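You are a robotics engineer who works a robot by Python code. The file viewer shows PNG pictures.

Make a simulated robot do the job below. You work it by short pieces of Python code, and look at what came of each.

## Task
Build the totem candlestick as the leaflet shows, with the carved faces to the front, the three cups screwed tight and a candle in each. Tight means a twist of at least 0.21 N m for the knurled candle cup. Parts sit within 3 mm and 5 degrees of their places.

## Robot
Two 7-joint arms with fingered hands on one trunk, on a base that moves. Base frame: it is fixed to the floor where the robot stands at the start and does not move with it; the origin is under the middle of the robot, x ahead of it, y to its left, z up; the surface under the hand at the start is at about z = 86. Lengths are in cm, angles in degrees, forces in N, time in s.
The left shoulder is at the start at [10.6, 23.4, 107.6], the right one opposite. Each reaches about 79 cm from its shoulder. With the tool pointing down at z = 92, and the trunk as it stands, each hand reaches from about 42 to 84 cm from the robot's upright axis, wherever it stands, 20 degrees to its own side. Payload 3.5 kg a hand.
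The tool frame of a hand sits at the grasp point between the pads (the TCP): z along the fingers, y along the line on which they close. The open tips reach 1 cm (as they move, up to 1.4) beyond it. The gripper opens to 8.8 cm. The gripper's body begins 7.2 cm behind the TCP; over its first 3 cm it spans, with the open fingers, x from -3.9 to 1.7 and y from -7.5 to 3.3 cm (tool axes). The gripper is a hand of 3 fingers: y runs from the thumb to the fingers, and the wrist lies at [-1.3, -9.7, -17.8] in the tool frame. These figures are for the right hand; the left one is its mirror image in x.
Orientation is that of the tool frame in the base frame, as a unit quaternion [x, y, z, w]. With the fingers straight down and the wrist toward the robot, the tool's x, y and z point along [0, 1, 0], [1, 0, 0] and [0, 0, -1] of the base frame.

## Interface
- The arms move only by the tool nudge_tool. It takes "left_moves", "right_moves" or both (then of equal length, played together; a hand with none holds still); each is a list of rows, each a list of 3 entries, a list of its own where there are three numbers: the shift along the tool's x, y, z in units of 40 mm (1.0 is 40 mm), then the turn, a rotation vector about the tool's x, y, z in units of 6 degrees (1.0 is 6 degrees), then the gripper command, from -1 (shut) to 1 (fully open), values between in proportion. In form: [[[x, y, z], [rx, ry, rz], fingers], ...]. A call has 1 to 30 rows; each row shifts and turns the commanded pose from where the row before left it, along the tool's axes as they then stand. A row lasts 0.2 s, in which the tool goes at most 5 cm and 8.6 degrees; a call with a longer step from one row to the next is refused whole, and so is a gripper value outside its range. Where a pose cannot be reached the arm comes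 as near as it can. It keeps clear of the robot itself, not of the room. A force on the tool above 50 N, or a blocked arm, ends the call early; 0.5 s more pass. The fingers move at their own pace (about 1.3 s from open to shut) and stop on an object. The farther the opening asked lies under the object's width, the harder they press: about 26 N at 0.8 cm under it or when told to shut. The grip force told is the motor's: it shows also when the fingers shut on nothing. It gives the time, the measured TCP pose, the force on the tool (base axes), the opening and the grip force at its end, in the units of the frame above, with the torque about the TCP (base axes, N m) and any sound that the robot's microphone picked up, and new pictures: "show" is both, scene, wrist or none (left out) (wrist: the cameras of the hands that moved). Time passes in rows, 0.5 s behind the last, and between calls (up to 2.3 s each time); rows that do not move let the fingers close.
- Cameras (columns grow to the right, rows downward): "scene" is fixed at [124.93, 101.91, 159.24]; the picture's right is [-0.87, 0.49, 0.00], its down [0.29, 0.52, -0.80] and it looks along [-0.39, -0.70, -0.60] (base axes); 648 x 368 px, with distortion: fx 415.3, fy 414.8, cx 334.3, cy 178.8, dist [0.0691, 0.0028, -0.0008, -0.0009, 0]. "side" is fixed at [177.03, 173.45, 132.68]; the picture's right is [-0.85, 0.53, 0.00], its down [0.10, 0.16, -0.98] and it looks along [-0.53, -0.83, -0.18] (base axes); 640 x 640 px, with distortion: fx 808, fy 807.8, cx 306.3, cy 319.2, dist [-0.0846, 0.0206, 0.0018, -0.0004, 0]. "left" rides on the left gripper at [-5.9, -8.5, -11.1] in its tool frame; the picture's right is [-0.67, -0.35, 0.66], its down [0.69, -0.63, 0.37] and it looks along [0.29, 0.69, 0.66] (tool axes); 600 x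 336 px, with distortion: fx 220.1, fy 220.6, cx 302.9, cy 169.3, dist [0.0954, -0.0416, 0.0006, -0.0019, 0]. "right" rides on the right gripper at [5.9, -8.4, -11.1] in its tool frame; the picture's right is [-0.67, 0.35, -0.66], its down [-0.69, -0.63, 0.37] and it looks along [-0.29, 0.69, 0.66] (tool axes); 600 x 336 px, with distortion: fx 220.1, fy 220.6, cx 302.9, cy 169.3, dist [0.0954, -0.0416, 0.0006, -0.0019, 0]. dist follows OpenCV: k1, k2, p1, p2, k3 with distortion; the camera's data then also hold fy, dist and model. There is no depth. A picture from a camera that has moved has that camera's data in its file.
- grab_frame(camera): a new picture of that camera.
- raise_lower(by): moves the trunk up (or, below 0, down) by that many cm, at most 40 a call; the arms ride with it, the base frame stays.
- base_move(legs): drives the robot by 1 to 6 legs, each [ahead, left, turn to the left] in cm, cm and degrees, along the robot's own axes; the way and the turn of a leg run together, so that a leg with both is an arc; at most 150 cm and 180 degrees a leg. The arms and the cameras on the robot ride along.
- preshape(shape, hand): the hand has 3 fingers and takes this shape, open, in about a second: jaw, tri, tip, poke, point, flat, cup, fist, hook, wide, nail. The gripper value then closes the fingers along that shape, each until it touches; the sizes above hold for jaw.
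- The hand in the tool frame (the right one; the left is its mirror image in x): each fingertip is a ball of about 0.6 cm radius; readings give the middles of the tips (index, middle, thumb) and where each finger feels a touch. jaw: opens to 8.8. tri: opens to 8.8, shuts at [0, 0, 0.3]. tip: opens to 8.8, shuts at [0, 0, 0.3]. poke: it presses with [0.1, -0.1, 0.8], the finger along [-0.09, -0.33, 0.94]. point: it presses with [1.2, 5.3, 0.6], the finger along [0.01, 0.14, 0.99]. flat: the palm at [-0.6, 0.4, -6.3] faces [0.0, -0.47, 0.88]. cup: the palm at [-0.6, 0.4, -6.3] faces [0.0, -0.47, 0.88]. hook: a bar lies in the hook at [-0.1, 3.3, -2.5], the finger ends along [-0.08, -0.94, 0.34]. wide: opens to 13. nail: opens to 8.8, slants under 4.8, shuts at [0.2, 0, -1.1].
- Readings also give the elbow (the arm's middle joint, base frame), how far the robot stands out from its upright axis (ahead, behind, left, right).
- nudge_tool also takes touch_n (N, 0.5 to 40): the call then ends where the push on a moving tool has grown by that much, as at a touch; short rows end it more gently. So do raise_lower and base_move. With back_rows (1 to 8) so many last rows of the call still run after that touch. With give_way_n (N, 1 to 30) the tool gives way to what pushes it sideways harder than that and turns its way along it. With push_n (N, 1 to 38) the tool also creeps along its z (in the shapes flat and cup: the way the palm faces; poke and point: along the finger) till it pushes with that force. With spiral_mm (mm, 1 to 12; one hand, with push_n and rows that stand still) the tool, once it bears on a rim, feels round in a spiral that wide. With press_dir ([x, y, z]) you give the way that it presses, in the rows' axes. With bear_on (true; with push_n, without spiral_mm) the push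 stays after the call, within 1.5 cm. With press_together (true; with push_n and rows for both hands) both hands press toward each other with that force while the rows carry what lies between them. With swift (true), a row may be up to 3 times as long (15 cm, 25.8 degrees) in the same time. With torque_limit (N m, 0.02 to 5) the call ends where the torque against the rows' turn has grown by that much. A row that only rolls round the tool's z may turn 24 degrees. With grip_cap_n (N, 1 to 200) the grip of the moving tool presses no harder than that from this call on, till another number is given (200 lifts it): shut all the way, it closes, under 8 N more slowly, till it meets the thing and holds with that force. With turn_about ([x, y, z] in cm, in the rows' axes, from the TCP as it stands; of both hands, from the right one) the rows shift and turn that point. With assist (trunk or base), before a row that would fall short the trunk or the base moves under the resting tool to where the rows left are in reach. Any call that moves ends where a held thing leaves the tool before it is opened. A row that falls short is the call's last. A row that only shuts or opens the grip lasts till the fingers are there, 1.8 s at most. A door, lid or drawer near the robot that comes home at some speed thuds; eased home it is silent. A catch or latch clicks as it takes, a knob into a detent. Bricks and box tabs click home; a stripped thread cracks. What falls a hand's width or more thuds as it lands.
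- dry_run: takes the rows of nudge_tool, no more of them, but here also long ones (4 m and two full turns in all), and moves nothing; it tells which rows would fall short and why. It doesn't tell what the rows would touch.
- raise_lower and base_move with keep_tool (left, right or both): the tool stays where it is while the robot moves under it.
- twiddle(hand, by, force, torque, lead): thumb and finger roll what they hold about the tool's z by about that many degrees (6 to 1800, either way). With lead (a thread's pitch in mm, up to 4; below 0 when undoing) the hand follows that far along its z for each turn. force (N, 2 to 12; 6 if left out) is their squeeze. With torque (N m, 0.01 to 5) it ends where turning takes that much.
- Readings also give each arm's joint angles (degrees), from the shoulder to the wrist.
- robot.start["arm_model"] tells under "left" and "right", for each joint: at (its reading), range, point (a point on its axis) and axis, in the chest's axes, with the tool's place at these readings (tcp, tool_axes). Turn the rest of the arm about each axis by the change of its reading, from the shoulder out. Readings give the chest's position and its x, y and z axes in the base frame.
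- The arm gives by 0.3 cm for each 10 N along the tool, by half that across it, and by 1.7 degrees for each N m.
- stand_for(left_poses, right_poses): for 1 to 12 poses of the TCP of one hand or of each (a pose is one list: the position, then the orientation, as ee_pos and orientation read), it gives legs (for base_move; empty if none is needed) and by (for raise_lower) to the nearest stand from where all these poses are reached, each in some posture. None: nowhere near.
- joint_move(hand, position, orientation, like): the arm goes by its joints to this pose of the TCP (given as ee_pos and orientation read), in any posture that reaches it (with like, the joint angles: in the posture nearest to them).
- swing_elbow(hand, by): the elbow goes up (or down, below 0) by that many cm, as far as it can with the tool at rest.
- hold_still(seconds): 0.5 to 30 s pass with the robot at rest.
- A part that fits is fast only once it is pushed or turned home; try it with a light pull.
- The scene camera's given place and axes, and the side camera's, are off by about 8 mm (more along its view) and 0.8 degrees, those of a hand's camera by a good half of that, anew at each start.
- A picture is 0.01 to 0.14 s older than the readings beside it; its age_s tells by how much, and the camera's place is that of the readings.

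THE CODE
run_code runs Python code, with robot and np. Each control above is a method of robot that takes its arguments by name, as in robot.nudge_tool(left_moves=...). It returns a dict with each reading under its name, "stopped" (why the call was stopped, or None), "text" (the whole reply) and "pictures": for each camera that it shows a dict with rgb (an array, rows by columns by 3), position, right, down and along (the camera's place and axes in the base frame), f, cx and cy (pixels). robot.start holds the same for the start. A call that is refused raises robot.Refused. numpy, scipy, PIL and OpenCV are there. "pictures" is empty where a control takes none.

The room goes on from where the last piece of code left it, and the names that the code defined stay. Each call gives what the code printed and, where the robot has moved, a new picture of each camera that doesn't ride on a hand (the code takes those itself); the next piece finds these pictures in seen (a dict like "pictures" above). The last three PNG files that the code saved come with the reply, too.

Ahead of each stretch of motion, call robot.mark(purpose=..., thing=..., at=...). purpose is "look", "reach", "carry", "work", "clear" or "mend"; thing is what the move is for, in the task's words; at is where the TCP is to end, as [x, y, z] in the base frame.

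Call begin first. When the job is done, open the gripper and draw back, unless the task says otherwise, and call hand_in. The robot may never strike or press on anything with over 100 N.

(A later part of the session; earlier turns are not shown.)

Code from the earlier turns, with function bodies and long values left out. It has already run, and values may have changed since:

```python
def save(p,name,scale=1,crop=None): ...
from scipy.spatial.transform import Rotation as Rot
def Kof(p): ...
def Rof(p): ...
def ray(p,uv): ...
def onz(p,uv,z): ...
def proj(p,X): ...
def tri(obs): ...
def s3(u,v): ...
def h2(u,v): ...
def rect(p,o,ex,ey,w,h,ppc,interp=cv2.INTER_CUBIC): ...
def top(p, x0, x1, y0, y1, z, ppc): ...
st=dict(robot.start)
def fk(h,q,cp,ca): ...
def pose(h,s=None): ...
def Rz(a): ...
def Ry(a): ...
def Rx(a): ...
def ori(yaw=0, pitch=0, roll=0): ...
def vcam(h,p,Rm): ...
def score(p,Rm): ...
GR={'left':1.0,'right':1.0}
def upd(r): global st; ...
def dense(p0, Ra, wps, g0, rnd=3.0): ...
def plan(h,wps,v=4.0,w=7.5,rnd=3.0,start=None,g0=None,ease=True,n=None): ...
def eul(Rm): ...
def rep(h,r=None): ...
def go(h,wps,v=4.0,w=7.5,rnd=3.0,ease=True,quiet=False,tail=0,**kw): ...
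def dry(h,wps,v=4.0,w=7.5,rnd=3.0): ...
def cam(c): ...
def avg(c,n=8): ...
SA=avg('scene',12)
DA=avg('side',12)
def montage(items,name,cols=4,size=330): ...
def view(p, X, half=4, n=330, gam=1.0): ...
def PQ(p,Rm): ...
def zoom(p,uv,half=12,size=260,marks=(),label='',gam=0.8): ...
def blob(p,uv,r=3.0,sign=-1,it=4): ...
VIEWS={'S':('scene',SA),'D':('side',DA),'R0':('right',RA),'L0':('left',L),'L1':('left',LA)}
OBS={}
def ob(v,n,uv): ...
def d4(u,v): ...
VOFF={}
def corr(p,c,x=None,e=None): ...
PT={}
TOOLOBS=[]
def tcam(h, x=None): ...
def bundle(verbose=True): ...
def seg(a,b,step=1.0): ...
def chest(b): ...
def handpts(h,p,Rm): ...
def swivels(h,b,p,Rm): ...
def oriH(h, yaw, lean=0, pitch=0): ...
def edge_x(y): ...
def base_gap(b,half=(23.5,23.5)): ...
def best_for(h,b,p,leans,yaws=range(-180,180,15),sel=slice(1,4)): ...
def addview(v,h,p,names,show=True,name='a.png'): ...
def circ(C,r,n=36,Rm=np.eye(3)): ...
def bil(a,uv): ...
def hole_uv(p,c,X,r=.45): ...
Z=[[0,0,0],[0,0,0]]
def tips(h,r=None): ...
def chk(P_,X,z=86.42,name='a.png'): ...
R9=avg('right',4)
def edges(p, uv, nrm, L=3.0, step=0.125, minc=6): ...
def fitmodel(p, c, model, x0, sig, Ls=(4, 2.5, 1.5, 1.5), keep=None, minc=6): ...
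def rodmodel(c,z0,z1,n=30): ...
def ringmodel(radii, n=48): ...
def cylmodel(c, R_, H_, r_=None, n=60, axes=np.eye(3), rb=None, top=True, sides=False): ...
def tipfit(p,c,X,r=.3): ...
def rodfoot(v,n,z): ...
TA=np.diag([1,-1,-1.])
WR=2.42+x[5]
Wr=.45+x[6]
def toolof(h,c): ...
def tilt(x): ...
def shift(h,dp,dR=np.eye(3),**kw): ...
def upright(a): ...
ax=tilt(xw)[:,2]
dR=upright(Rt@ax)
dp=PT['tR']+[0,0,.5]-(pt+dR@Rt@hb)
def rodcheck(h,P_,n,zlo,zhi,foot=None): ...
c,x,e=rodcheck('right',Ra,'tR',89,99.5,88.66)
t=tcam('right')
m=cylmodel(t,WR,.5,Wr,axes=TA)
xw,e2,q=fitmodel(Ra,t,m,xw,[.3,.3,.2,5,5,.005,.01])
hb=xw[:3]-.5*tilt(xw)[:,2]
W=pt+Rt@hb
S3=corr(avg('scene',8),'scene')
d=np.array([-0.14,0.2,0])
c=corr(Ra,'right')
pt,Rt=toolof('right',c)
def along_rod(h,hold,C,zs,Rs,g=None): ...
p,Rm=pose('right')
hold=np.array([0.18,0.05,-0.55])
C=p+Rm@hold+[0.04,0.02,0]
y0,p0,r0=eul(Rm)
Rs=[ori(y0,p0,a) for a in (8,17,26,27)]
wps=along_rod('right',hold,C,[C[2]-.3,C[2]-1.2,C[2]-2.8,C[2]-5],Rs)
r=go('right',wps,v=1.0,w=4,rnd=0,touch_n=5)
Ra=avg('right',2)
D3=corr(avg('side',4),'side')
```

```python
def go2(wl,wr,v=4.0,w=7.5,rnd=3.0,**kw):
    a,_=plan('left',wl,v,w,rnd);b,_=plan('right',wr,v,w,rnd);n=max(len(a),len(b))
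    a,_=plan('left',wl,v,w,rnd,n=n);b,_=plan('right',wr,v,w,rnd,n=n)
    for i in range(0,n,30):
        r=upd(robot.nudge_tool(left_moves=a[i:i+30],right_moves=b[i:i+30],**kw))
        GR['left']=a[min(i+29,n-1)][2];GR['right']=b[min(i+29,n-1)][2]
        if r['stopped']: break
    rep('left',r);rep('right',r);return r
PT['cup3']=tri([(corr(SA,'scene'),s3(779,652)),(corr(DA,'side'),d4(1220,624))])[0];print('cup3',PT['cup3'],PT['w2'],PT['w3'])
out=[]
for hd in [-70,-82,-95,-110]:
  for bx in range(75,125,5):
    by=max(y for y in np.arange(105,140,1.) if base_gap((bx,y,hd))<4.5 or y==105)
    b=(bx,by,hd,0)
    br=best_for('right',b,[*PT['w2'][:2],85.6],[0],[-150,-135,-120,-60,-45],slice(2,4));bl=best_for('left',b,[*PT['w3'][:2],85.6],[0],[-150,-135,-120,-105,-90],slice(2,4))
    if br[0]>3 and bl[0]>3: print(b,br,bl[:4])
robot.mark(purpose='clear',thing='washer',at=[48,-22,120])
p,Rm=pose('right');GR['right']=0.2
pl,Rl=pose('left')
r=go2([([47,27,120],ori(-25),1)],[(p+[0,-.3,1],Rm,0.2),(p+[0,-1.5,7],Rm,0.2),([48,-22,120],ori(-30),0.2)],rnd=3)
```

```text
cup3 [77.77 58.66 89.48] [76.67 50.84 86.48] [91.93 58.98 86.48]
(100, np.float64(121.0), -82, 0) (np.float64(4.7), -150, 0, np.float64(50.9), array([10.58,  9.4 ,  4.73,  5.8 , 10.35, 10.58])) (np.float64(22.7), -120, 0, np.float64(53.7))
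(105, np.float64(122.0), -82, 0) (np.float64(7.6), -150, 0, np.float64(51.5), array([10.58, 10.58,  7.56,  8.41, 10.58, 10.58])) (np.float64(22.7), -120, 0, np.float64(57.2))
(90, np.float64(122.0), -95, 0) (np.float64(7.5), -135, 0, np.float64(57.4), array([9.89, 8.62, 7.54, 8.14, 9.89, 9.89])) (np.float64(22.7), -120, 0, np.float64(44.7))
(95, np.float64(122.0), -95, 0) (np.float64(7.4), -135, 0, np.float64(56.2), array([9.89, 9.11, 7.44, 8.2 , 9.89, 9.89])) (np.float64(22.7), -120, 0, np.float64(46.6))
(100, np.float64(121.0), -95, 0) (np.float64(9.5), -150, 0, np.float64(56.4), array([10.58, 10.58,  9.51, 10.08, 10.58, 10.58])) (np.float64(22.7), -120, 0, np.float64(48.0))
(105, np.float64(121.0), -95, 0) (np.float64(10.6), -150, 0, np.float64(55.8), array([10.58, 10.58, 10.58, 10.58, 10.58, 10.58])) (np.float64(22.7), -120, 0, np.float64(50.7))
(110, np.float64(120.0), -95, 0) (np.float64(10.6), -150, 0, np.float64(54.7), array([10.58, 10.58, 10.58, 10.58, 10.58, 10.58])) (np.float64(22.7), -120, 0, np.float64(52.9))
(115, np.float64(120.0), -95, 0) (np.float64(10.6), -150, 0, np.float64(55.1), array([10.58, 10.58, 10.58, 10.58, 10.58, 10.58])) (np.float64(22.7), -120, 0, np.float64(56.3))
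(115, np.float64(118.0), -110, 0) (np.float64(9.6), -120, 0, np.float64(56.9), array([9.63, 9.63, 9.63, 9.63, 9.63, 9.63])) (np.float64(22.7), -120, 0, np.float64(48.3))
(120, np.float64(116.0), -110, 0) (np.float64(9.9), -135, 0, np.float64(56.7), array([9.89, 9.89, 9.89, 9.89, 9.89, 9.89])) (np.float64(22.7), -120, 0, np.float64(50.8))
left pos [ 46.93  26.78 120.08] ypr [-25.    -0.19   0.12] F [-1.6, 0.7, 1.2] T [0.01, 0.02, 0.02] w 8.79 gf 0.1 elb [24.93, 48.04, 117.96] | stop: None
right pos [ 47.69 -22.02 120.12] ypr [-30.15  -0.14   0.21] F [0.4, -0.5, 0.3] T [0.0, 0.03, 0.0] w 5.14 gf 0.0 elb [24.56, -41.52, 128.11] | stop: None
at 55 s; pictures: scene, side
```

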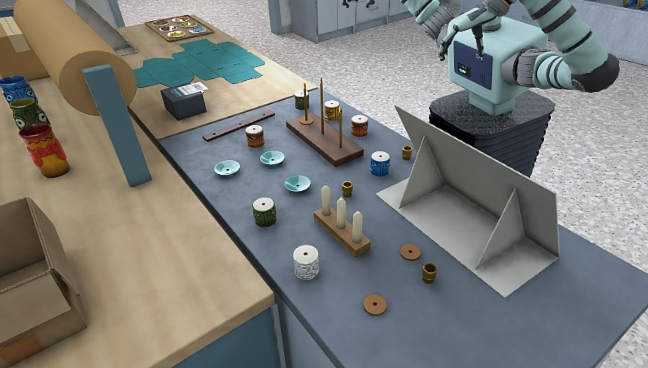

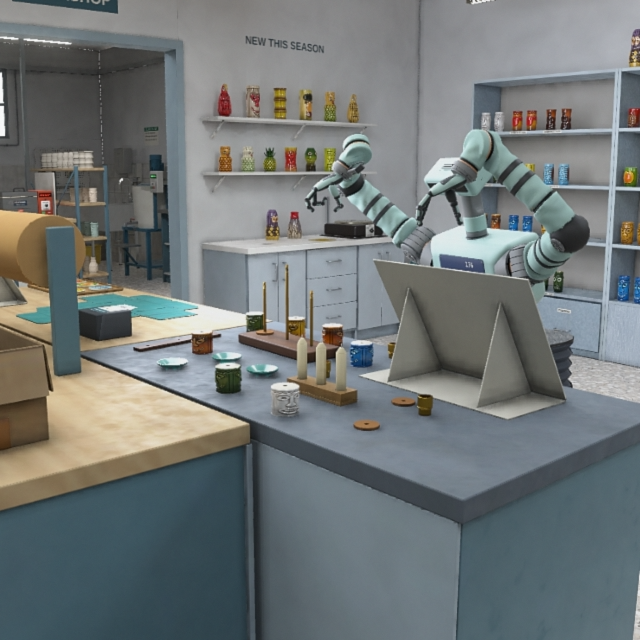

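```python
def bpose(): return np.array(st['robot x, y, heading'],float)
def to_here(b,p,Rm):
    b0=bpose();Q=Rz(b0[2]-b[2]);return np.array([b0[0],b0[1],0])+Q@(np.array(p,float)-[b[0],b[1],0]),Q@Rm
def twist(a,b):
    d=Rz(-a[2])[:2,:2]@(np.array(b[:2],float)-a[:2]);th=np.radians(b[2]-a[2])
    if abs(th)>1e-6: d=np.linalg.solve(np.array([[np.sin(th),-(1-np.cos(th))],[1-np.cos(th),np.sin(th)]])/th,d)
    return [float(d[0]),float(d[1]),float(b[2]-a[2])]
def arc(a,t,n=20):
    o=[]
    for s in np.linspace(0,1,n):
        th=np.radians(t[2])*s;d=np.array(t[:2])*s
        if abs(th)>1e-6: d=np.array([[np.sin(th),-(1-np.cos(th))],[1-np.cos(th),np.sin(th)]])/th@d
        o.append([*(np.array(a[:2])+Rz(a[2])[:2,:2]@d),a[2]+t[2]*s])
    return o
def legs(way):
    a=bpose();L=[]
    for b in way:
        t=twist(a,np.array(b,float));L.append(t);print(np.array(t),'gap',round(min(base_gap(q) for q in arc(a,t)),1));a=np.array(b,float)
    return L
E=(104,122.5,-88)
LG=legs([(-3,84,0),(33,123,-82),E])
for h,n,yaw in [('right','w2',-145),('left','w3',-120)]:
    X=np.array([*PT[n][:2],85.6]);dry(h,[to_here(E,X+[1,2,14],ori(yaw)),to_here(E,X,ori(yaw))])
Lc=cam('left');save(Lc,'l.png',1.5)
VIEWS['L2']=('left',Lc)
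```

```text
[-3.05 83.66  0.1 ] gap 14.5
[  1.73  57.87 -82.  ] gap 15.5
[ 6.69 70.72 -6.  ] gap 5.4
12 every row is in reach
right fingertips at the last pose, as now bent (base frame): [[72.6, -32.3, 86.3], [70.1, -29.7, 89.5], [69.1, -26.8, 86.4]]
17 every row is in reach
left fingertips at the last pose, as now bent (base frame): [[66.8, -17.2, 85.7], [67.7, -16.1, 85.5], [58.7, -11.5, 85.7]]
at 55 s; pictures: scene, side, l.png
```

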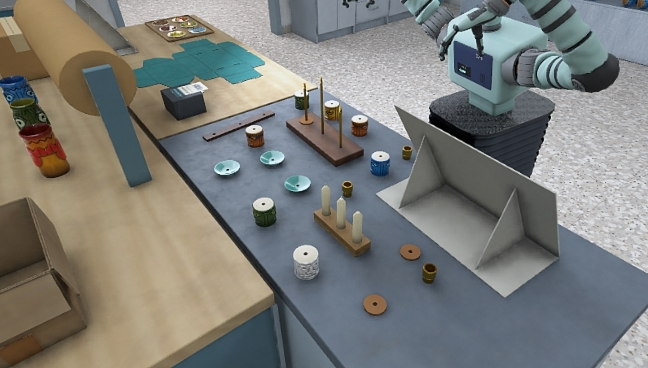

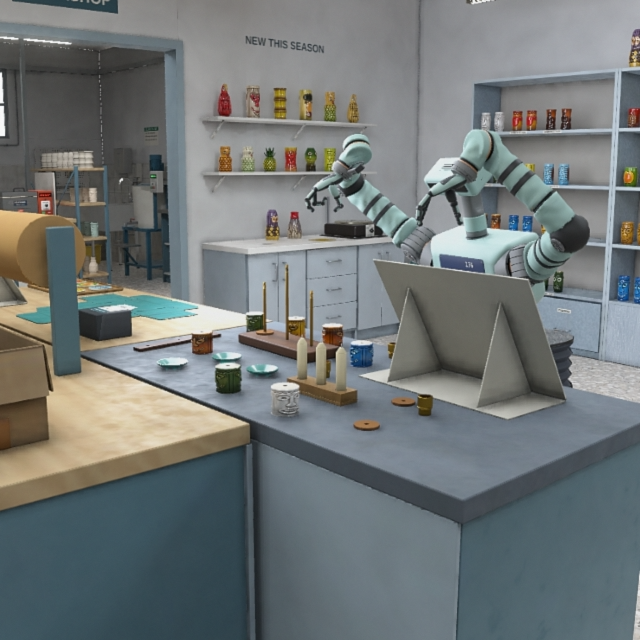

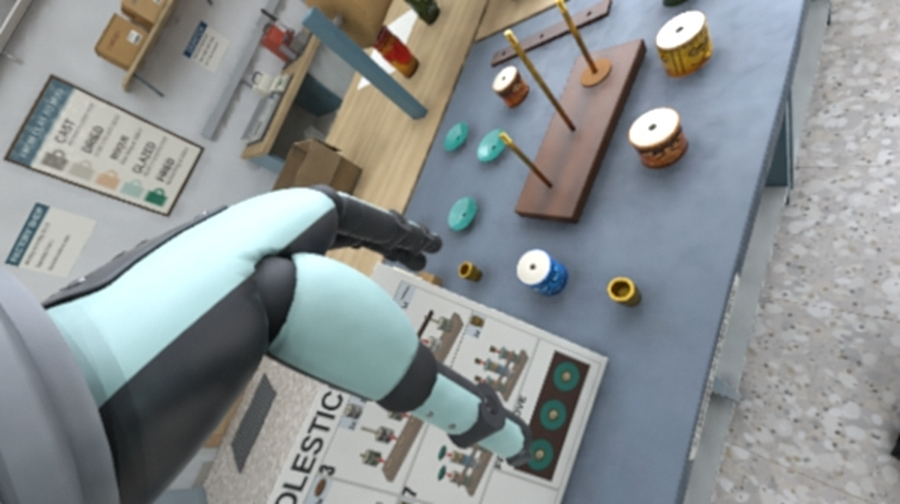

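```python
addview('L2','left',Lc,['blue','brown1','yellow','brown2','d1','d3','bar2','bar3'],name='a.png')
f15=lambda u,v:((u+.5)/1.5-.5,(v+.5)/1.5-.5)
c=corr(Lc,'left');print([onz(c,f15(893,452),z) for z in (10,30,60,85)])
for n in 'LM':
    uv,pp=rodfoot('L2','t'+n,88.66);ob('L2','s'+n,uv)
bundle(['tL','tM','tR','w2','w3'])
robot.mark(purpose='reach',thing='washers',at=[76.7,50.8,86])
r=upd(robot.base_move(legs=LG));print(r['stopped'],st['robot x, y, heading'],st['stands out']);rep('left');rep('right')
save(cam('right'),'r.png',1.5);save(cam('left'),'l.png',1.5)
```

```text
[array([21.81, 18.26, 10.  ]), array([24.29, 19.32, 30.  ]), array([28.02, 20.93, 60.  ]), array([31.13, 22.26, 85.  ])]
cost 118.7 132
{'scene': array([ 0.07, -0.67,  0.27, -0.7 , -0.33,  0.06]), 'side': array([-0.25,  0.27,  0.24,  0.13,  0.03,  0.09]), 'left': array([ 0.81,  0.24,  0.3 , -0.08, -0.17,  0.09]), 'right': array([-0.12,  0.09, -0.15, -0.05,  0.87, -0.45])}
{'L2': {'yellow': [0.3, 0.7], 'brown2': [1.0, 1.1], 'd1': [-2.8, -2.9], 'd3': [-0.2, 0.7], 'bar2': [-0.3, -2.5], 'bar3': [-0.7, -2.9], 'sM': [0.6, 1.1]}}
tL [ 70.43   6.64 102.81] +- [0.17 0.13 0.13]
tM [ 71.48  -3.36 108.35] +- [0.17 0.13 0.14]
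tR [ 72.53 -13.34 102.82] +- [0.17 0.14 0.13]
w2 [76.54 50.68 86.48] +- [0.24 0.22 0.07]
w3 [91.81 58.82 86.48] +- [0.24 0.23 0.07]
None [104.35, 124.36, -86.8] [53.3, 24.6, 54.8, 48.4]
left pos [133.52  78.94 120.22] ypr [-111.56   -0.27    0.18] F [0.0, 1.2, -0.7] T [-0.05, -0.03, -0.03] w 8.79 gf 0.2 elb [153.5, 102.02, 118.11] | stop: None
right pos [ 84.87  75.23 120.15] ypr [-116.82   -0.05    0.22] F [-0.5, 0.5, -0.2] T [0.02, -0.02, 0.0] w 5.14 gf 0.0 elb [64.51, 97.49, 127.97] | stop: None
at 66 s; pictures: scene, side, a.png, r.png, l.png
```

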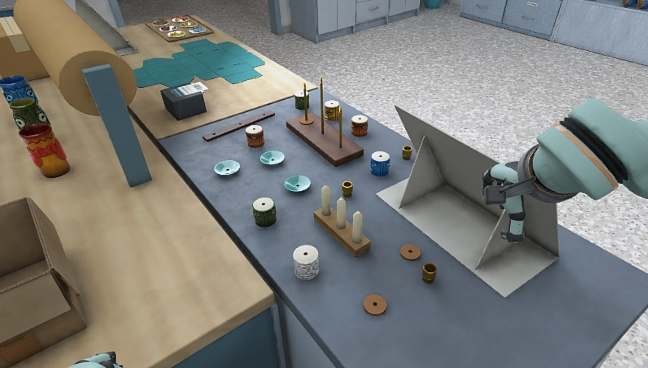

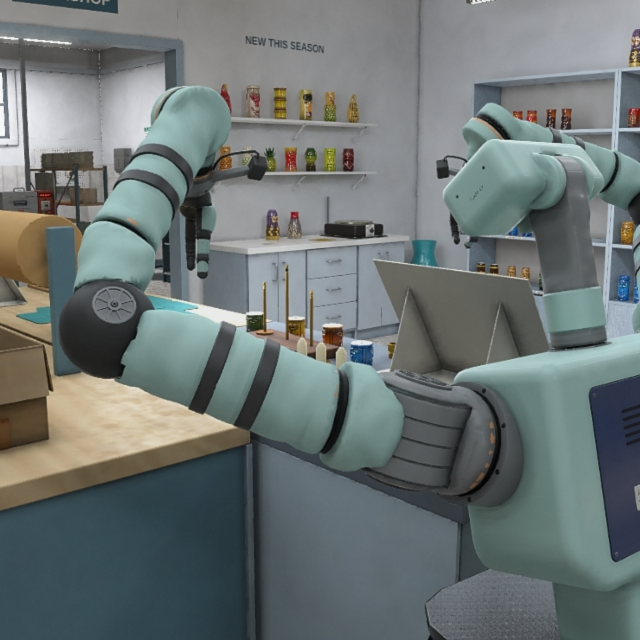

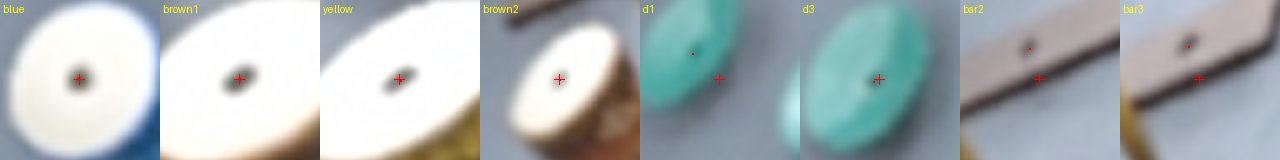

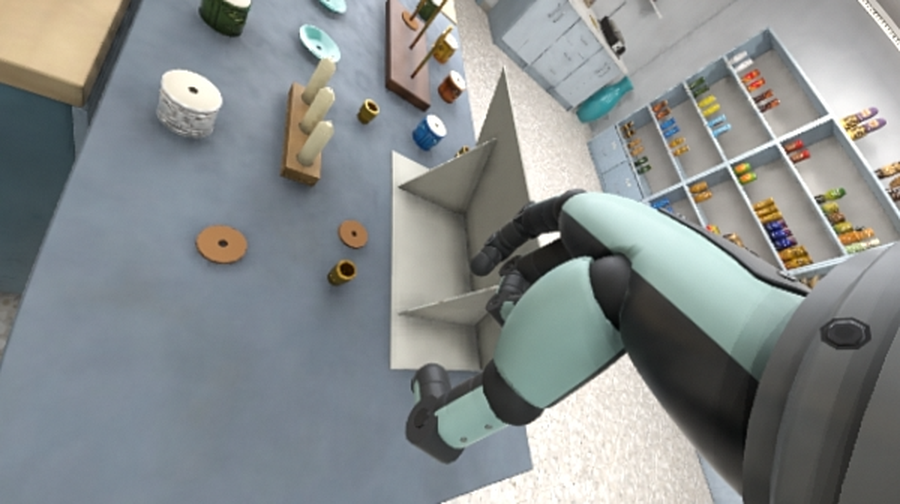

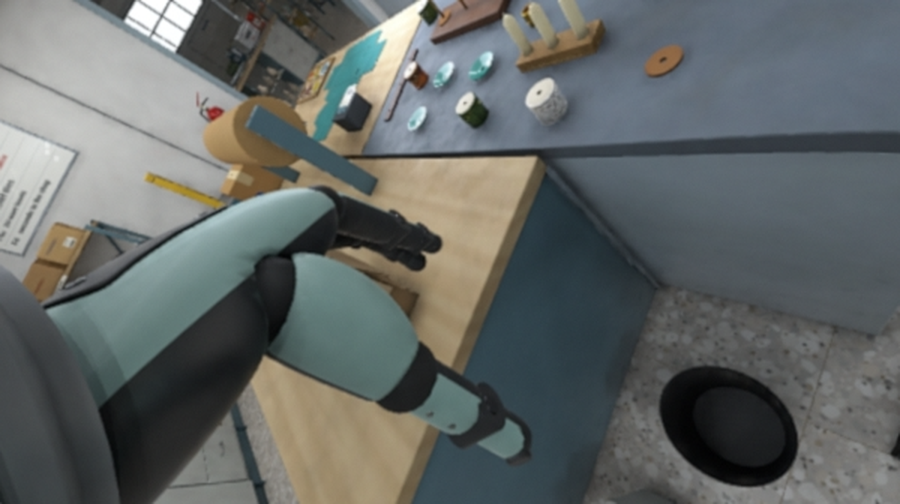

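```python
for n in ['d1','d3','bar2','bar3']: del OBS[('L2',n)]
def darkspot(p,uv,rr,search):
    from scipy.ndimage import gaussian_filter as gf
    g=np.asarray(p['rgb']).astype(float).mean(2);s=max(.8,rr*.6)
    d=gf(g,s*1.8)-gf(g,s);ys,xs=np.mgrid[:g.shape[0],:g.shape[1]]
    d[np.hypot(xs-uv[0],ys-uv[1])>search]=-99;y,x=np.unravel_index(d.argmax(),d.shape)
    return blob(p,(x,y),rr*1.15+.7,it=2)
def addview(v,h,p,names,show=True,name='a.png',search=3,ret=False):
    VIEWS[v]=(h,p);c=corr(p,h);ims=[]
    for n in names:
        uv=proj(c,PT[n])[0]
        if not(4<uv[0]<595 and 4<uv[1]<331): print('out',n);continue
        rr=np.linalg.norm(proj(c,circ(PT[n],.45,12))-uv,axis=1).max()
        u2=darkspot(p,uv,rr,search);ob(v,n,u2)
        ims.append(zoom(p,u2,12,160,[u2,[uv,uv]],v+' '+n))
    if show and not ret: montage(ims,name,8,160)
    return ims
bundle(False)
RE=avg('right',3);LE=avg('left',3)
c=corr(LE,'left');print('bin',[onz(c,f15(*uv),30) for uv in [(662,410),(796,445),(730,367),(750,484)]],onz(c,f15(893,452),20))
ims=addview('RE','right',RE,['w2','w3','white','blue','d3'],ret=True,search=4)+addview('LE','left',LE,['w3','white','green2'],ret=True,search=4)
montage(ims,'a.png',8,160)
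c=corr(RE,'right')
for n in ['w2','w3','white']: print(n,onz(c,OBS[('RE',n)],PT[n][2])-PT[n])
c=corr(LE,'left')
for n in ['w3','white']: print(n,onz(c,OBS[('LE',n)],PT[n][2])-PT[n])
```

```text
bin [array([140.83,  68.92,  30.  ]), array([132.19,  89.54,  30.  ]), array([124.37,  75.55,  30.  ]), array([143.46,  86.8 ,  30.  ])] [124.28 102.39  20.  ]
w2 [-0.05  0.05  0.  ]
w3 [-0.06  0.02  0.  ]
white [-0.13  0.08  0.  ]
w3 [-0.47  0.05  0.  ]
white [-0.36  0.13  0.  ]
at 66 s; pictures: a.png
```

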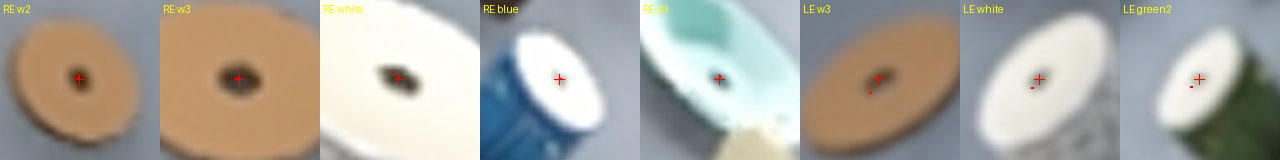

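```python
bundle(['w2','w3','white'])
X=np.array([*PT['w2'][:2],85.6]);Rw=ori(-145,-0.4)
robot.mark(purpose='reach',thing='washer',at=X.tolist())
wp=[(X+[3,5,20],Rw,0.2),(X+[0,0,3.0],Rw,0.2)]
rr=dry('right',wp+[(X,Rw)])
r=upd(robot.preshape(shape='nail',hand='left'))
if 'every row is in reach' in rr['text']:
    r=go('right',wp,rnd=8)
    Rb=avg('right',3);save(Rb,'r.png',1.5)
```

```text
cost 27.2 140
{'scene': array([ 0.4 , -0.52,  0.24, -0.68, -0.46,  0.13]), 'side': array([-0.03,  0.31,  0.31,  0.12, -0.01,  0.04]), 'left': array([ 0.42, -0.14,  0.35, -0.62,  0.02,  0.5 ]), 'right': array([-0.29,  0.08, -0.21,  0.08,  0.98, -0.36])}
{}
w2 [76.57 50.88 86.49] +- [0.12 0.13 0.07]
w3 [91.81 59.01 86.49] +- [0.1  0.11 0.07]
white [100.07  43.7   91.42] +- [0.08 0.1  0.09]
13 every row is in reach
right fingertips at the last pose, as now bent (base frame): [[74.2, 48.9, 86.3], [76.7, 51.5, 89.5], [79.5, 52.7, 86.5]]
right pos [76.93 50.89 88.59] ypr [-145.13   -0.46    0.15] F [0.5, 0.1, -1.0] T [-0.01, -0.01, 0.01] w 5.14 gf 0.0 elb [71.65, 83.6, 110.17] | stop: None
at 71 s; pictures: scene, side, r.png
```

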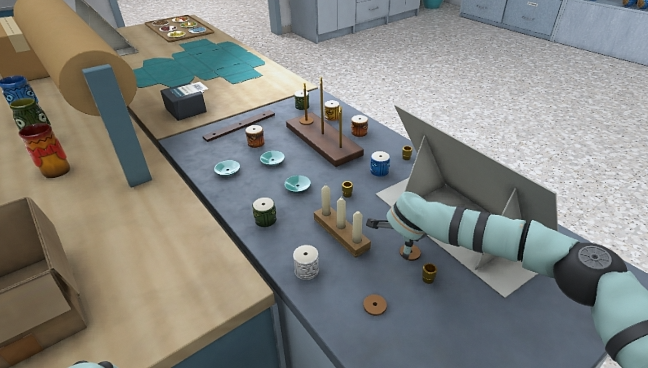

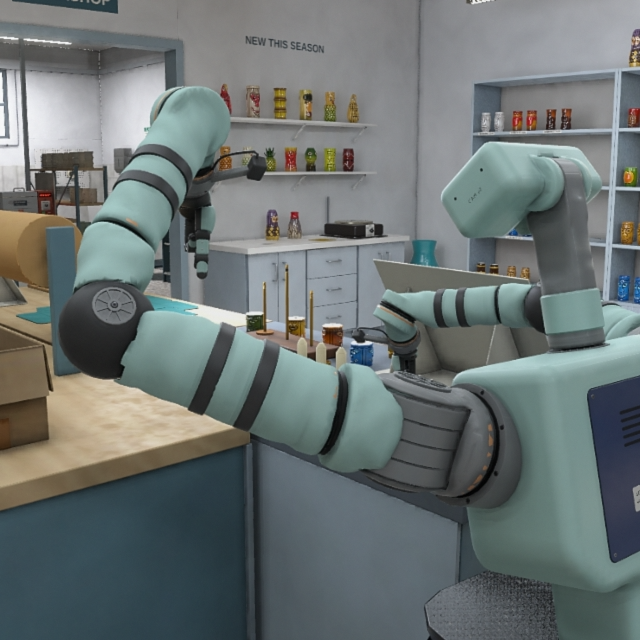

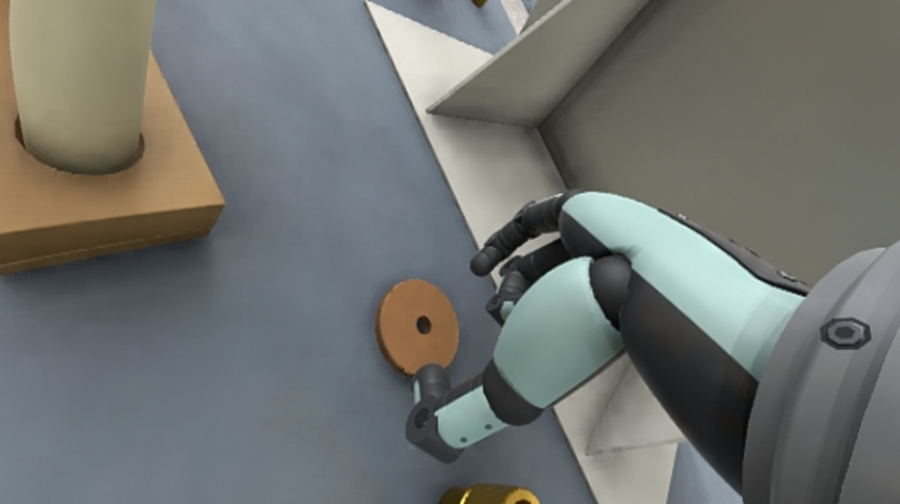

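```python
def find_flat(h,P_,X,R_,H_,r_,rb=None):
    c=corr(P_,h);uv=proj(c,X)[0];rr=np.linalg.norm(proj(c,circ(X,r_,12))-uv,axis=1).max()
    X=onz(c,darkspot(P_,uv,rr,10),X[2]);m=cylmodel(c,R_,H_,r_,rb=rb)
    x,e,q=fitmodel(P_,c,m,[*X,0,0,0,0],[.3,.3,.08,.01,.01,.005,.01],Ls=(2.5,1.5,1.5));return c,x,e,q
def pick_washer(h,P_,n,off=(0.05,0.0)):
    c,x,e,q=find_flat(h,P_,PT[n],WR,.5,Wr);pt,Rt=toolof(h,c);print('washer',x[:3],q,len(e))
    sx=1 if h=='right' else -1
    p,Rm=pose(h);Rw=ori(eul(Rm)[0],-0.4);dR=Rw@Rm.T
    dp=np.array([x[0],x[1],x[2]+.35])-(pt+dR@Rt@[off[0]*sx,off[1],-1.0])
    rows,_=plan(h,[(p+dp+[0,0,1.0],Rw,0.2),(p+dp,Rw,0.2)],v=0.8,rnd=.4)
    r=upd(getattr(robot,'nudge_tool')(**{h+'_moves':rows}));rep(h,r)
    P2=avg(h,1);c,x,e,q=find_flat(h,P2,x[:3],WR,.5,Wr);pt,Rt=toolof(h,c);w=Rt.T@(x[:3]-pt);print('in tool',w)
    d=[(w[0]-off[0]*sx)/4,(w[1]-off[1])/4,0]
    r=upd(robot.nudge_tool(**{h+'_moves':[[d,[0,0,0],0.2]]+[Z+[0.1]]*7},push_n=3));GR[h]=0.1;rep(h,r);tips(h,r)
    return r,P2,e,x
r,P2,e,x=pick_washer('right',Rb,'w2')
t_=r.get('right_touch') or [None]*3
if t_[0] is not None and t_[2] is not None:
    r=upd(robot.nudge_tool(right_moves=[Z+[-1]],grip_cap_n=4));GR['right']=-1;rep('right',r);tips('right',r)
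    robot.mark(purpose='carry',thing='washer',at=[71.5,-3.3,105])
    r=shift('right',[0,0,2.4],v=0.8);tips('right',r)
Rc=avg('right',2);t=tcam('right')
montage([zoom(P2,proj(t,[0,0,-.8])[0],60,450,[e],gam=.6),zoom(Rc,proj(t,[0,0,-.8])[0],60,450,gam=.6)],'a.png',2,450)
```

```text
washer [76.69 51.05 86.55] 0.18637214232127253 109
right pos [76.66 51.13 86.01] ypr [-145.13   -0.46    0.15] F [0.6, 0.2, 1.2] T [0.0, 0.04, 0.04] w 5.14 gf 0.1 elb [71.12, 83.47, 108.78] | stop: None
in tool [ 0.07  0.01 -0.56]
right pos [76.74 51.07 85.77] ypr [-145.13   -0.46    0.15] F [0.6, -0.7, 1.9] T [-0.02, -0.02, 0.0] w 4.87 gf 0.0 elb [71.6, 83.56, 108.7] | stop: None
tips tool [[-0.02, 3.01, -1.08], [-0.71, -0.31, -3.89], [-0.09, -3.0, -1.06]] base [[74.25, 49.36, 86.83], [76.56, 51.82, 89.66], [79.14, 52.86, 86.85]]
touch tool [[0.28, 2.9, -0.4], None, [-0.44, -2.76, -0.31]] base [[74.52, 49.18, 86.15], None, [78.75, 53.01, 86.1]]
right pos [76.72 51.07 85.73] ypr [-145.03   -0.26   -0.  ] F [-0.4, -0.1, 2.6] T [-0.06, 0.03, 0.0] w 4.38 gf 4.5 elb [71.6, 83.56, 108.7] | stop: None
tips tool [[-0.01, 2.95, -1.07], [-0.75, -0.3, -4.05], [0.0, -2.72, -1.06]] base [[74.29, 49.38, 86.79], [76.52, 51.85, 89.78], [78.94, 52.63, 86.8]]
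touch tool [[0.22, 2.48, -0.71], None, [0.07, -2.33, -1.03]] base [[74.81, 49.47, 86.43], None, [78.67, 52.35, 86.77]]
right pos [76.73 50.87 87.14] ypr [-145.18   -0.51   -0.01] F [0.5, -0.2, 0.0] T [0.01, -0.03, -0.03] w 3.18 gf 0.1 elb [71.7, 83.71, 109.2] | stop: stopped in row 5 (right hand): the held thing left the tool; the commanded pose is now the measured one
tips tool [[0.15, 2.06, -1.11], [-0.68, -0.34, -3.94], [0.06, -2.24, -1.08]] base [[75.12, 49.56, 88.23], [76.59, 51.6, 91.08], [78.6, 52.09, 88.24]]
at 76 s; pictures: scene, side, a.png
```

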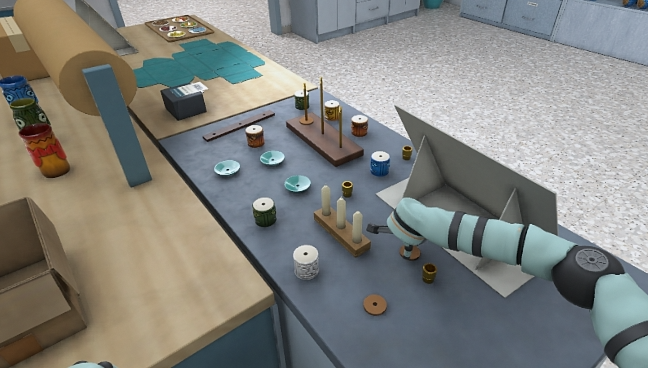

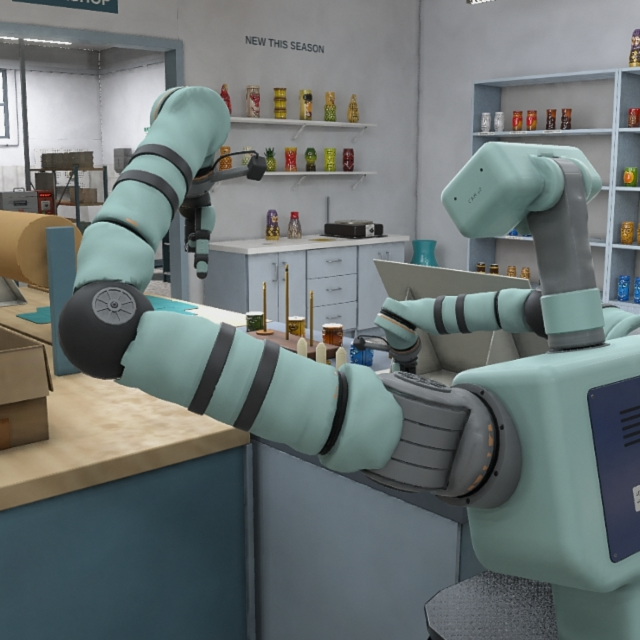

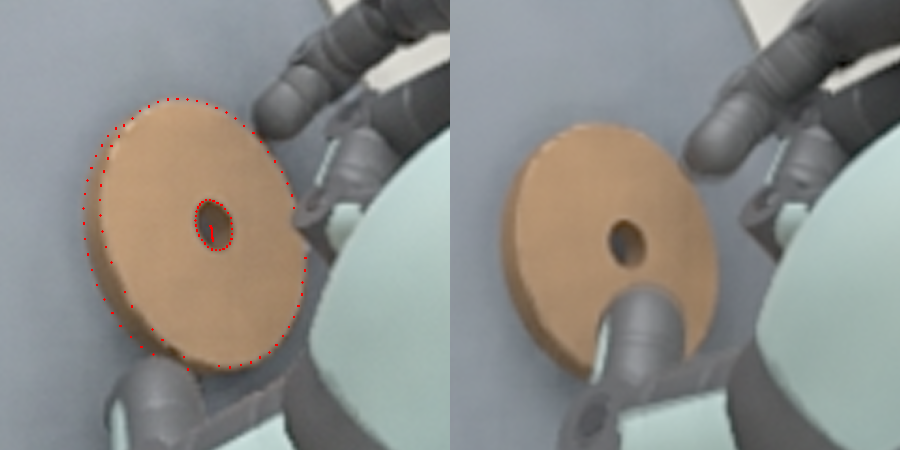

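```python
robot.mark(purpose='mend',thing='washer',at=[76.7,51.0,85.8])
r=upd(robot.nudge_tool(right_moves=[Z+[0.2]]));GR['right']=0.2
Rb=avg('right',2)
r,P2,e,x=pick_washer('right',Rb,'w2',off=(0.1,0.0))
z_seat=st['right_ee_pos'][2]
r=upd(robot.nudge_tool(right_moves=[[[0,0,-0.17/4],[0,0,0],0.1],Z+[-1]],grip_cap_n=6));GR['right']=-1;rep('right',r);tips('right',r)
Rc=avg('right',2)
m=cylmodel(t,WR,.5,Wr,axes=TA);xw,e2,q=fitmodel(Rc,t,m,[0.1,0,-.8,0,0,0,0],[.3,.3,.2,5,5,.005,.01]);print(xw,q)
montage([zoom(Rc,proj(t,[0,0,-.8])[0],60,450,[e2],gam=.6),zoom(R9,proj(t,[0,0,-.8])[0],60,450,gam=.6)],'a.png',2,450)
```

```text
washer [76.52 50.98 86.54] 0.16417755008954238 106
right pos [76.77 51.02 85.96] ypr [-145.18   -0.51   -0.01] F [0.0, -0.6, 0.8] T [-0.01, 0.02, 0.0] w 5.11 gf 0.1 elb [71.56, 83.56, 108.71] | stop: None
in tool [ 0.07  0.02 -0.56]
right pos [76.69 51.01 85.9 ] ypr [-145.03   -0.41    0.04] F [-1.4, -0.9, 2.4] T [-0.03, 0.05, 0.01] w 5.07 gf 4.3 elb [71.54, 83.39, 108.89] | stop: None
tips tool [[-0.04, 2.87, -0.9], [-0.66, -0.31, -4.6], [-0.02, -2.78, -1.06]] base [[74.31, 49.39, 86.78], [76.54, 51.71, 90.5], [78.95, 52.62, 86.98]]
touch tool [[0.26, 2.66, -0.25], None, [0.09, -2.28, -0.7]] base [[74.66, 49.27, 86.13], None, [78.61, 52.24, 86.62]]
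right pos [76.64 51.04 86.05] ypr [-145.18   -0.57    0.09] F [-0.6, -1.1, 0.3] T [0.04, -0.08, -0.01] w 4.17 gf 6.2 elb [71.53, 83.75, 108.58] | stop: None
tips tool [[0.17, 2.67, -1.03], [-0.68, -0.24, -4.89], [-0.06, -2.71, -1.1]] base [[74.54, 49.37, 87.05], [76.4, 51.71, 90.94], [78.82, 52.63, 87.18]]
touch tool [[0.08, 2.3, -0.98], None, [-0.16, -2.34, -0.44]] base [[74.79, 49.66, 87.01], None, [78.47, 52.51, 86.51]]
[ 0.16 -0.13 -0.79 -4.44 -0.02 -0.   -0.01] 0.1861591381402699
at 81 s; pictures: scene, side, a.png
```

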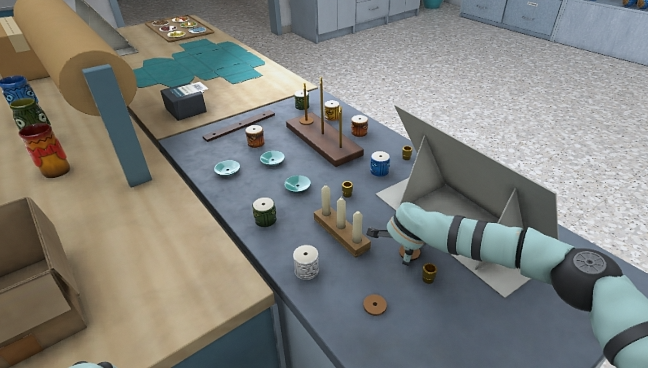

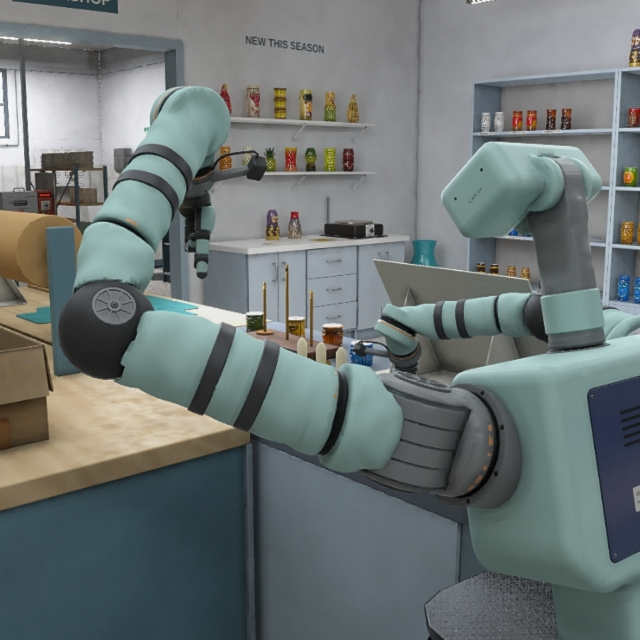

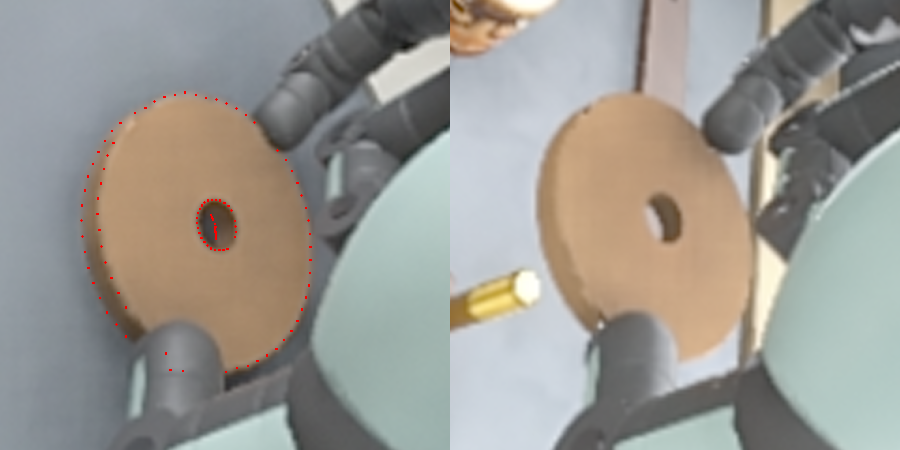

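```python
robot.mark(purpose='carry',thing='washer',at=[71.5,-3.3,105])
r=shift('right',[0,0,2.4],v=0.8,grip_cap_n=5);tips('right',r)
Rc=avg('right',2)
m=cylmodel(t,WR,.5,Wr,axes=TA);xw,e2,q=fitmodel(Rc,t,m,xw,[.3,.3,.2,5,5,.005,.01]);print(xw,q)
montage([zoom(Rc,proj(t,[0,0,-.8])[0],60,450,[e2],gam=.6)],'a.png',1,450)
```

```text
right pos [76.64 51.1  88.3 ] ypr [-145.03   -0.41    0.04] F [0.4, 0.3, -0.3] T [0.02, -0.01, -0.01] w 4.19 gf 5.6 elb [71.32, 83.69, 110.11] | stop: None
tips tool [[-0.03, 2.76, -1.04], [-0.7, -0.34, -4.83], [-0.06, -2.71, -1.1]] base [[74.35, 49.54, 89.32], [76.49, 51.85, 93.13], [78.82, 52.7, 89.42]]
touch tool [[-0.03, 2.35, -0.95], None, [-0.23, -2.3, -0.49]] base [[74.69, 49.77, 89.23], None, [78.39, 52.61, 88.81]]
[ 0.12 -0.07 -0.73 -4.62  3.8  -0.   -0.  ] 0.16854063207241568
at 82 s; pictures: scene, side, a.png
```

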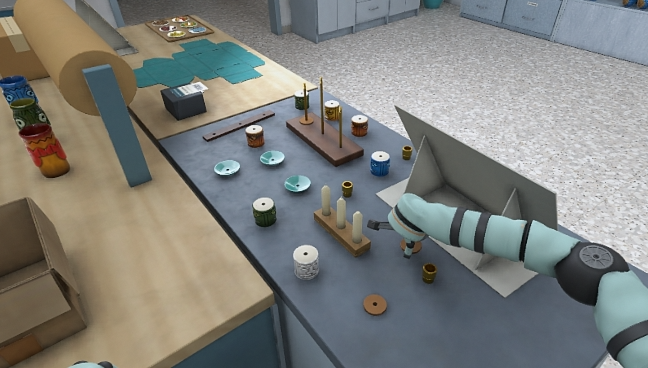

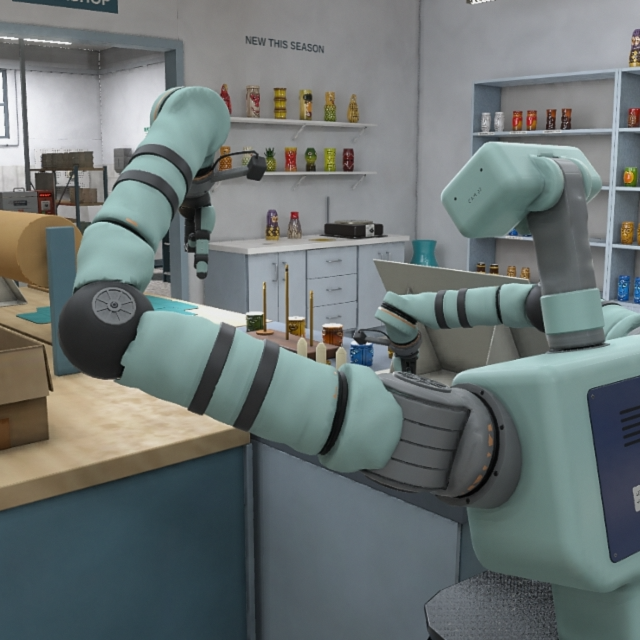

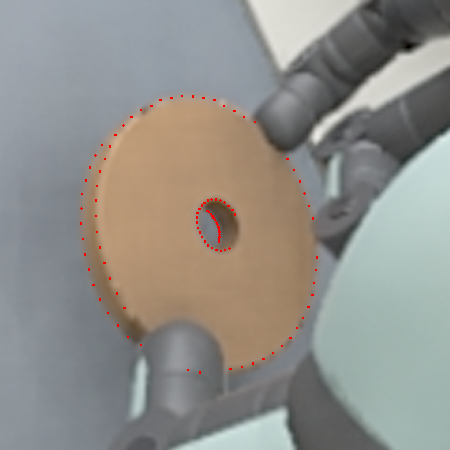

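```python
X=np.array([*PT['w3'][:2],85.6]);Rl=ori(-120,-0.4)
robot.mark(purpose='reach',thing='washer',at=X.tolist())
GR['left']=1
p,Rm=pose('right')
r=go2([([112,69,112],Rl,0.5),(X+[1.5,1,9],Rl,0.2),(X+[0,0,3],Rl,0.2)],[(p+[1,3,14],Rm),([82,75,120],ori(-120))],v=3.5,rnd=7);tips('right',r);tips('left',r)
Lb=avg('left',3);save(Lb,'l.png',1.5)
ims=addview('L3','left',Lb,['w3','w2'][:1],ret=True,search=9);bundle(['w3'])
montage(ims,'a.png',2,160)
```

```text
left pos [91.98 59.03 88.57] ypr [-120.13   -0.28    0.16] F [-0.4, 0.3, 0.4] T [-0.03, 0.0, 0.01] w 5.12 gf 0.0 elb [119.76, 85.68, 103.98] | stop: None
right pos [ 81.99  74.83 119.85] ypr [-120.38    0.14   -0.08] F [0.0, -0.3, 0.5] T [0.02, -0.01, -0.02] w 4.19 gf 5.1 elb [63.4, 98.35, 127.52] | stop: None
tips tool [[-0.03, 2.76, -1.04], [-0.7, -0.34, -4.83], [-0.06, -2.71, -1.1]] base [[80.57, 72.47, 120.9], [81.57, 75.48, 124.68], [83.31, 77.2, 120.94]]
touch tool [[0.06, 2.28, -1.06], None, [-0.36, -2.27, -0.39]] base [[80.89, 72.83, 120.92], None, [82.83, 76.97, 120.23]]
tips tool [[-0.04, 3.27, -0.89], [0.65, -0.28, -3.98], [-0.02, -3.29, -0.8]] base [[90.3, 56.22, 89.44], [92.66, 58.93, 92.55], [93.61, 61.88, 89.39]]
cost 27.6 142
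{'scene': array([ 0.39, -0.53,  0.31, -0.69, -0.46,  0.11]), 'side': array([-0.03,  0.31,  0.4 ,  0.11, -0.02,  0.03]), 'left': array([ 0.55, -0.17,  0.38, -0.63, -0.05,  0.47]), 'right': array([-0.31,  0.07, -0.17,  0.09,  0.98, -0.38])}
{}
w3 [91.81 58.97 86.49] +- [0.08 0.1  0.07]
at 87 s; pictures: scene, side, l.png, a.png
```

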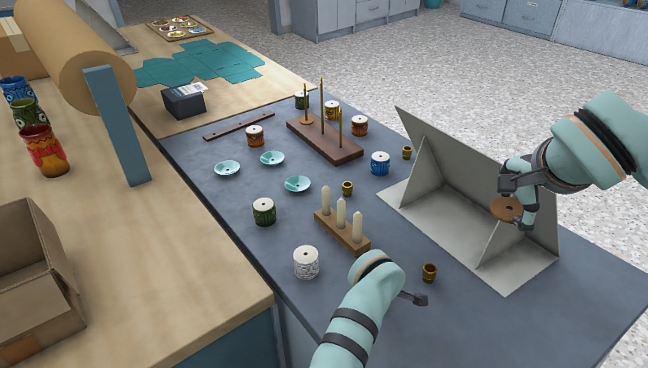

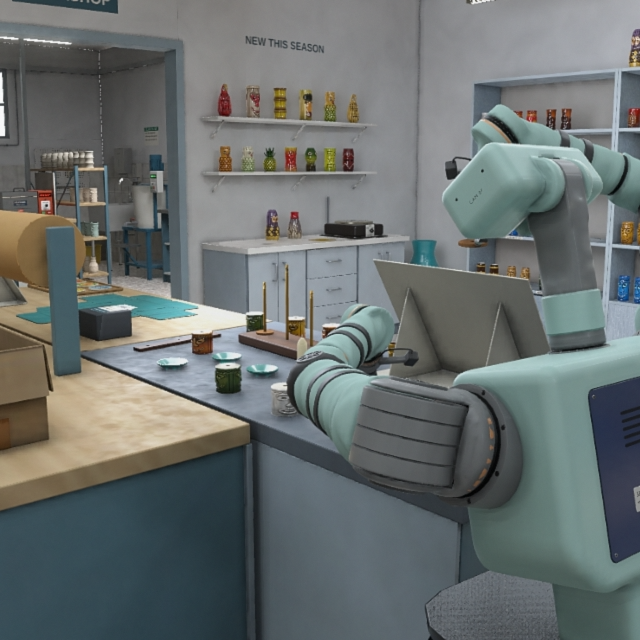

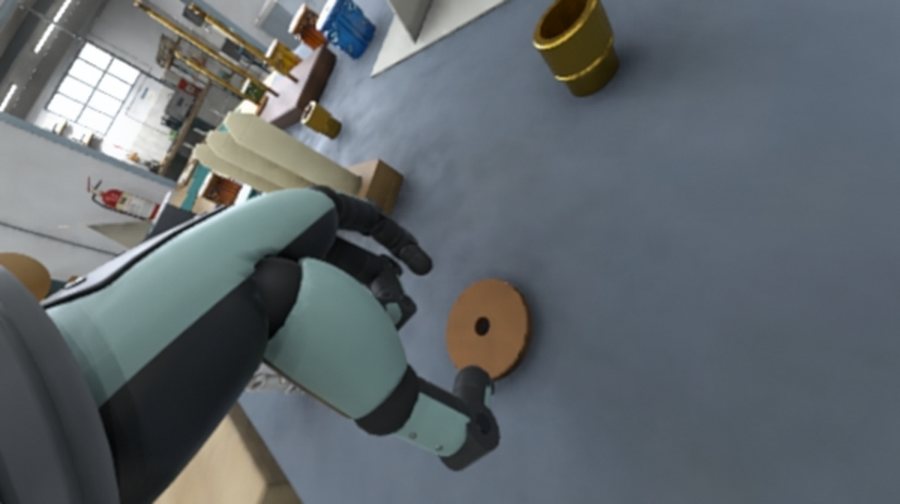

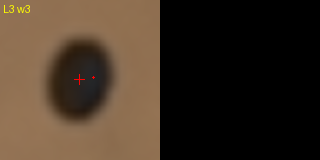

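```python
def mirror_check(Rimg,Limg,pts):
    tr=tcam('right');tl=tcam('left');o=[];ims=[]
    for X in pts:
        X=np.array(X,float);d=X-tr['position'];d/=np.linalg.norm(d);a=np.cross(d,[0,0,1]);a/=np.linalg.norm(a);b=np.cross(d,a)
        M=np.array([-1,1,1.]);pr=dict(tr,rgb=Rimg['rgb']);pl=dict(tl,rgb=Limg['rgb'])
        A=rect(pr,X-1.2*a-1.2*b,a,b,2.4,2.4,100);B=rect(pl,(X-1.2*a-1.2*b)*M,a*M,b*M,2.4,2.4,100);ims+=[A,B]
    return ims
ims=mirror_check(Rb,Lb,[[0,3.27,-.9],[0,-3.29,-.85]])
for im in ims: im[::40,:,0]=255;im[:,::40,0]=255
montage([255*(i/255.)**.6 for i in ims],'a.png',4,300)
```

```text
at 87 s; pictures: a.png
```

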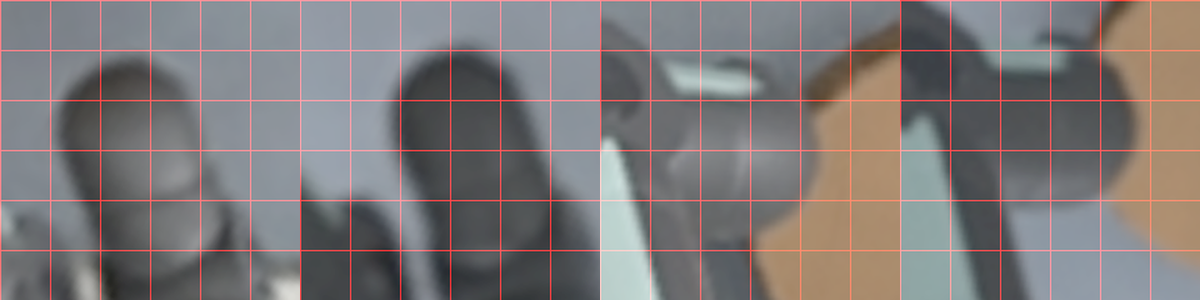

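```python
tr=tcam('right');tl=tcam('left');M=np.array([-1,1,1.])
for X,(da,db),(oa,ob_) in [([0,3.27,-.9],(.24,-.1),(-.17,-.2)),([0,-3.29,-.85],(.15,-.22),(0.0,.05))]:
    X=np.array(X);d=X-tr['position'];d/=np.linalg.norm(d);a=np.cross(d,[0,0,1]);a/=np.linalg.norm(a);b=np.cross(d,a)
    X1=X+oa*a+ob_*b
    TOOLOBS.append(('left',X1*M,proj(tl,(X1+da*a+db*b)*M)[0],0.8))
    TOOLOBS.append(('right',X1,proj(tr,X1)[0],0.8))
bundle(['w3','tM'])
r,P2,e,x=pick_washer('left',Lb,'w3',off=(0.1,0.0))
r=upd(robot.nudge_tool(left_moves=[[[0,0,-0.15/4],[0,0,0],0.1],Z+[-1]],grip_cap_n=6));GR['left']=-1;rep('left',r);tips('left',r)
Lc=avg('left',2);tl=tcam('left')
m=cylmodel(tl,WR,.5,Wr,axes=TA);xl,e2,q=fitmodel(Lc,tl,m,[-0.1,0,-.8,0,0,0,0],[.3,.3,.2,5,5,.005,.01]);print(xl,q)
montage([zoom(P2,proj(tl,[0,0,-.8])[0],60,450,[e],gam=.6),zoom(Lc,proj(tl,[0,0,-.8])[0],60,450,[e2],gam=.6)],'a.png',2,450)
```

```text
cost 31.4 150
{'scene': array([ 0.26, -0.54,  0.28, -0.69, -0.41,  0.19]), 'side': array([-0.31,  0.25,  0.39,  0.11,  0.06,  0.08]), 'left': array([ 0.32, -0.01,  0.44, -0.49,  0.09,  0.48]), 'right': array([-0.3 ,  0.04, -0.23,  0.05,  0.98, -0.29])}
{}
tM [ 71.53  -3.15 108.29] +- [0.06 0.06 0.09]
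w3 [91.92 58.95 86.54] +- [0.06 0.07 0.07]
washer [92.   58.82 86.53] 0.14562793617467826 102
left pos [92.14 58.87 85.8 ] ypr [-120.13   -0.17    0.19] F [-0.1, -0.8, 5.2] T [-0.01, 0.04, 0.02] w 5.14 gf 0.0 elb [119.54, 86.37, 102.56] | stop: None
in tool [-0.16  0.13 -0.58]
left pos [91.91 58.81 85.57] ypr [-120.13   -0.17    0.19] F [-0.2, -0.8, 1.8] T [-0.03, 0.02, 0.02] w 4.46 gf 0.5 elb [119.75, 86.1, 102.64] | stop: None
tips tool [[-0.04, 2.86, -1.08], [0.64, -0.3, -4.24], [0.04, -2.91, -1.11]] base [[90.44, 56.36, 86.64], [92.6, 58.74, 89.81], [93.4, 61.31, 86.69]]
touch tool [[-0.3, 2.61, -0.57], None, [0.09, -2.38, -0.59]] base [[90.34, 56.7, 86.13], None, [93.18, 60.82, 86.17]]
left pos [92.04 58.77 85.56] ypr [-120.13   -0.28    0.16] F [0.1, -0.1, 0.8] T [0.01, 0.01, -0.01] w 4.31 gf 5.9 elb [119.26, 86.27, 102.43] | stop: None
tips tool [[-0.08, 2.76, -1.1], [0.69, -0.27, -4.47], [-0.09, -2.69, -1.19]] base [[90.58, 56.42, 86.65], [92.75, 58.64, 90.03], [93.31, 61.14, 86.76]]
touch tool [[-0.06, 2.39, -0.97], None, [-0.19, -2.26, -0.93]] base [[90.78, 56.73, 86.52], None, [93.01, 60.82, 86.5]]
[-0.25  0.04 -0.86  0.08  0.67  0.   -0.01] 0.22324579349423704
at 91 s; pictures: scene, side, a.png
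```

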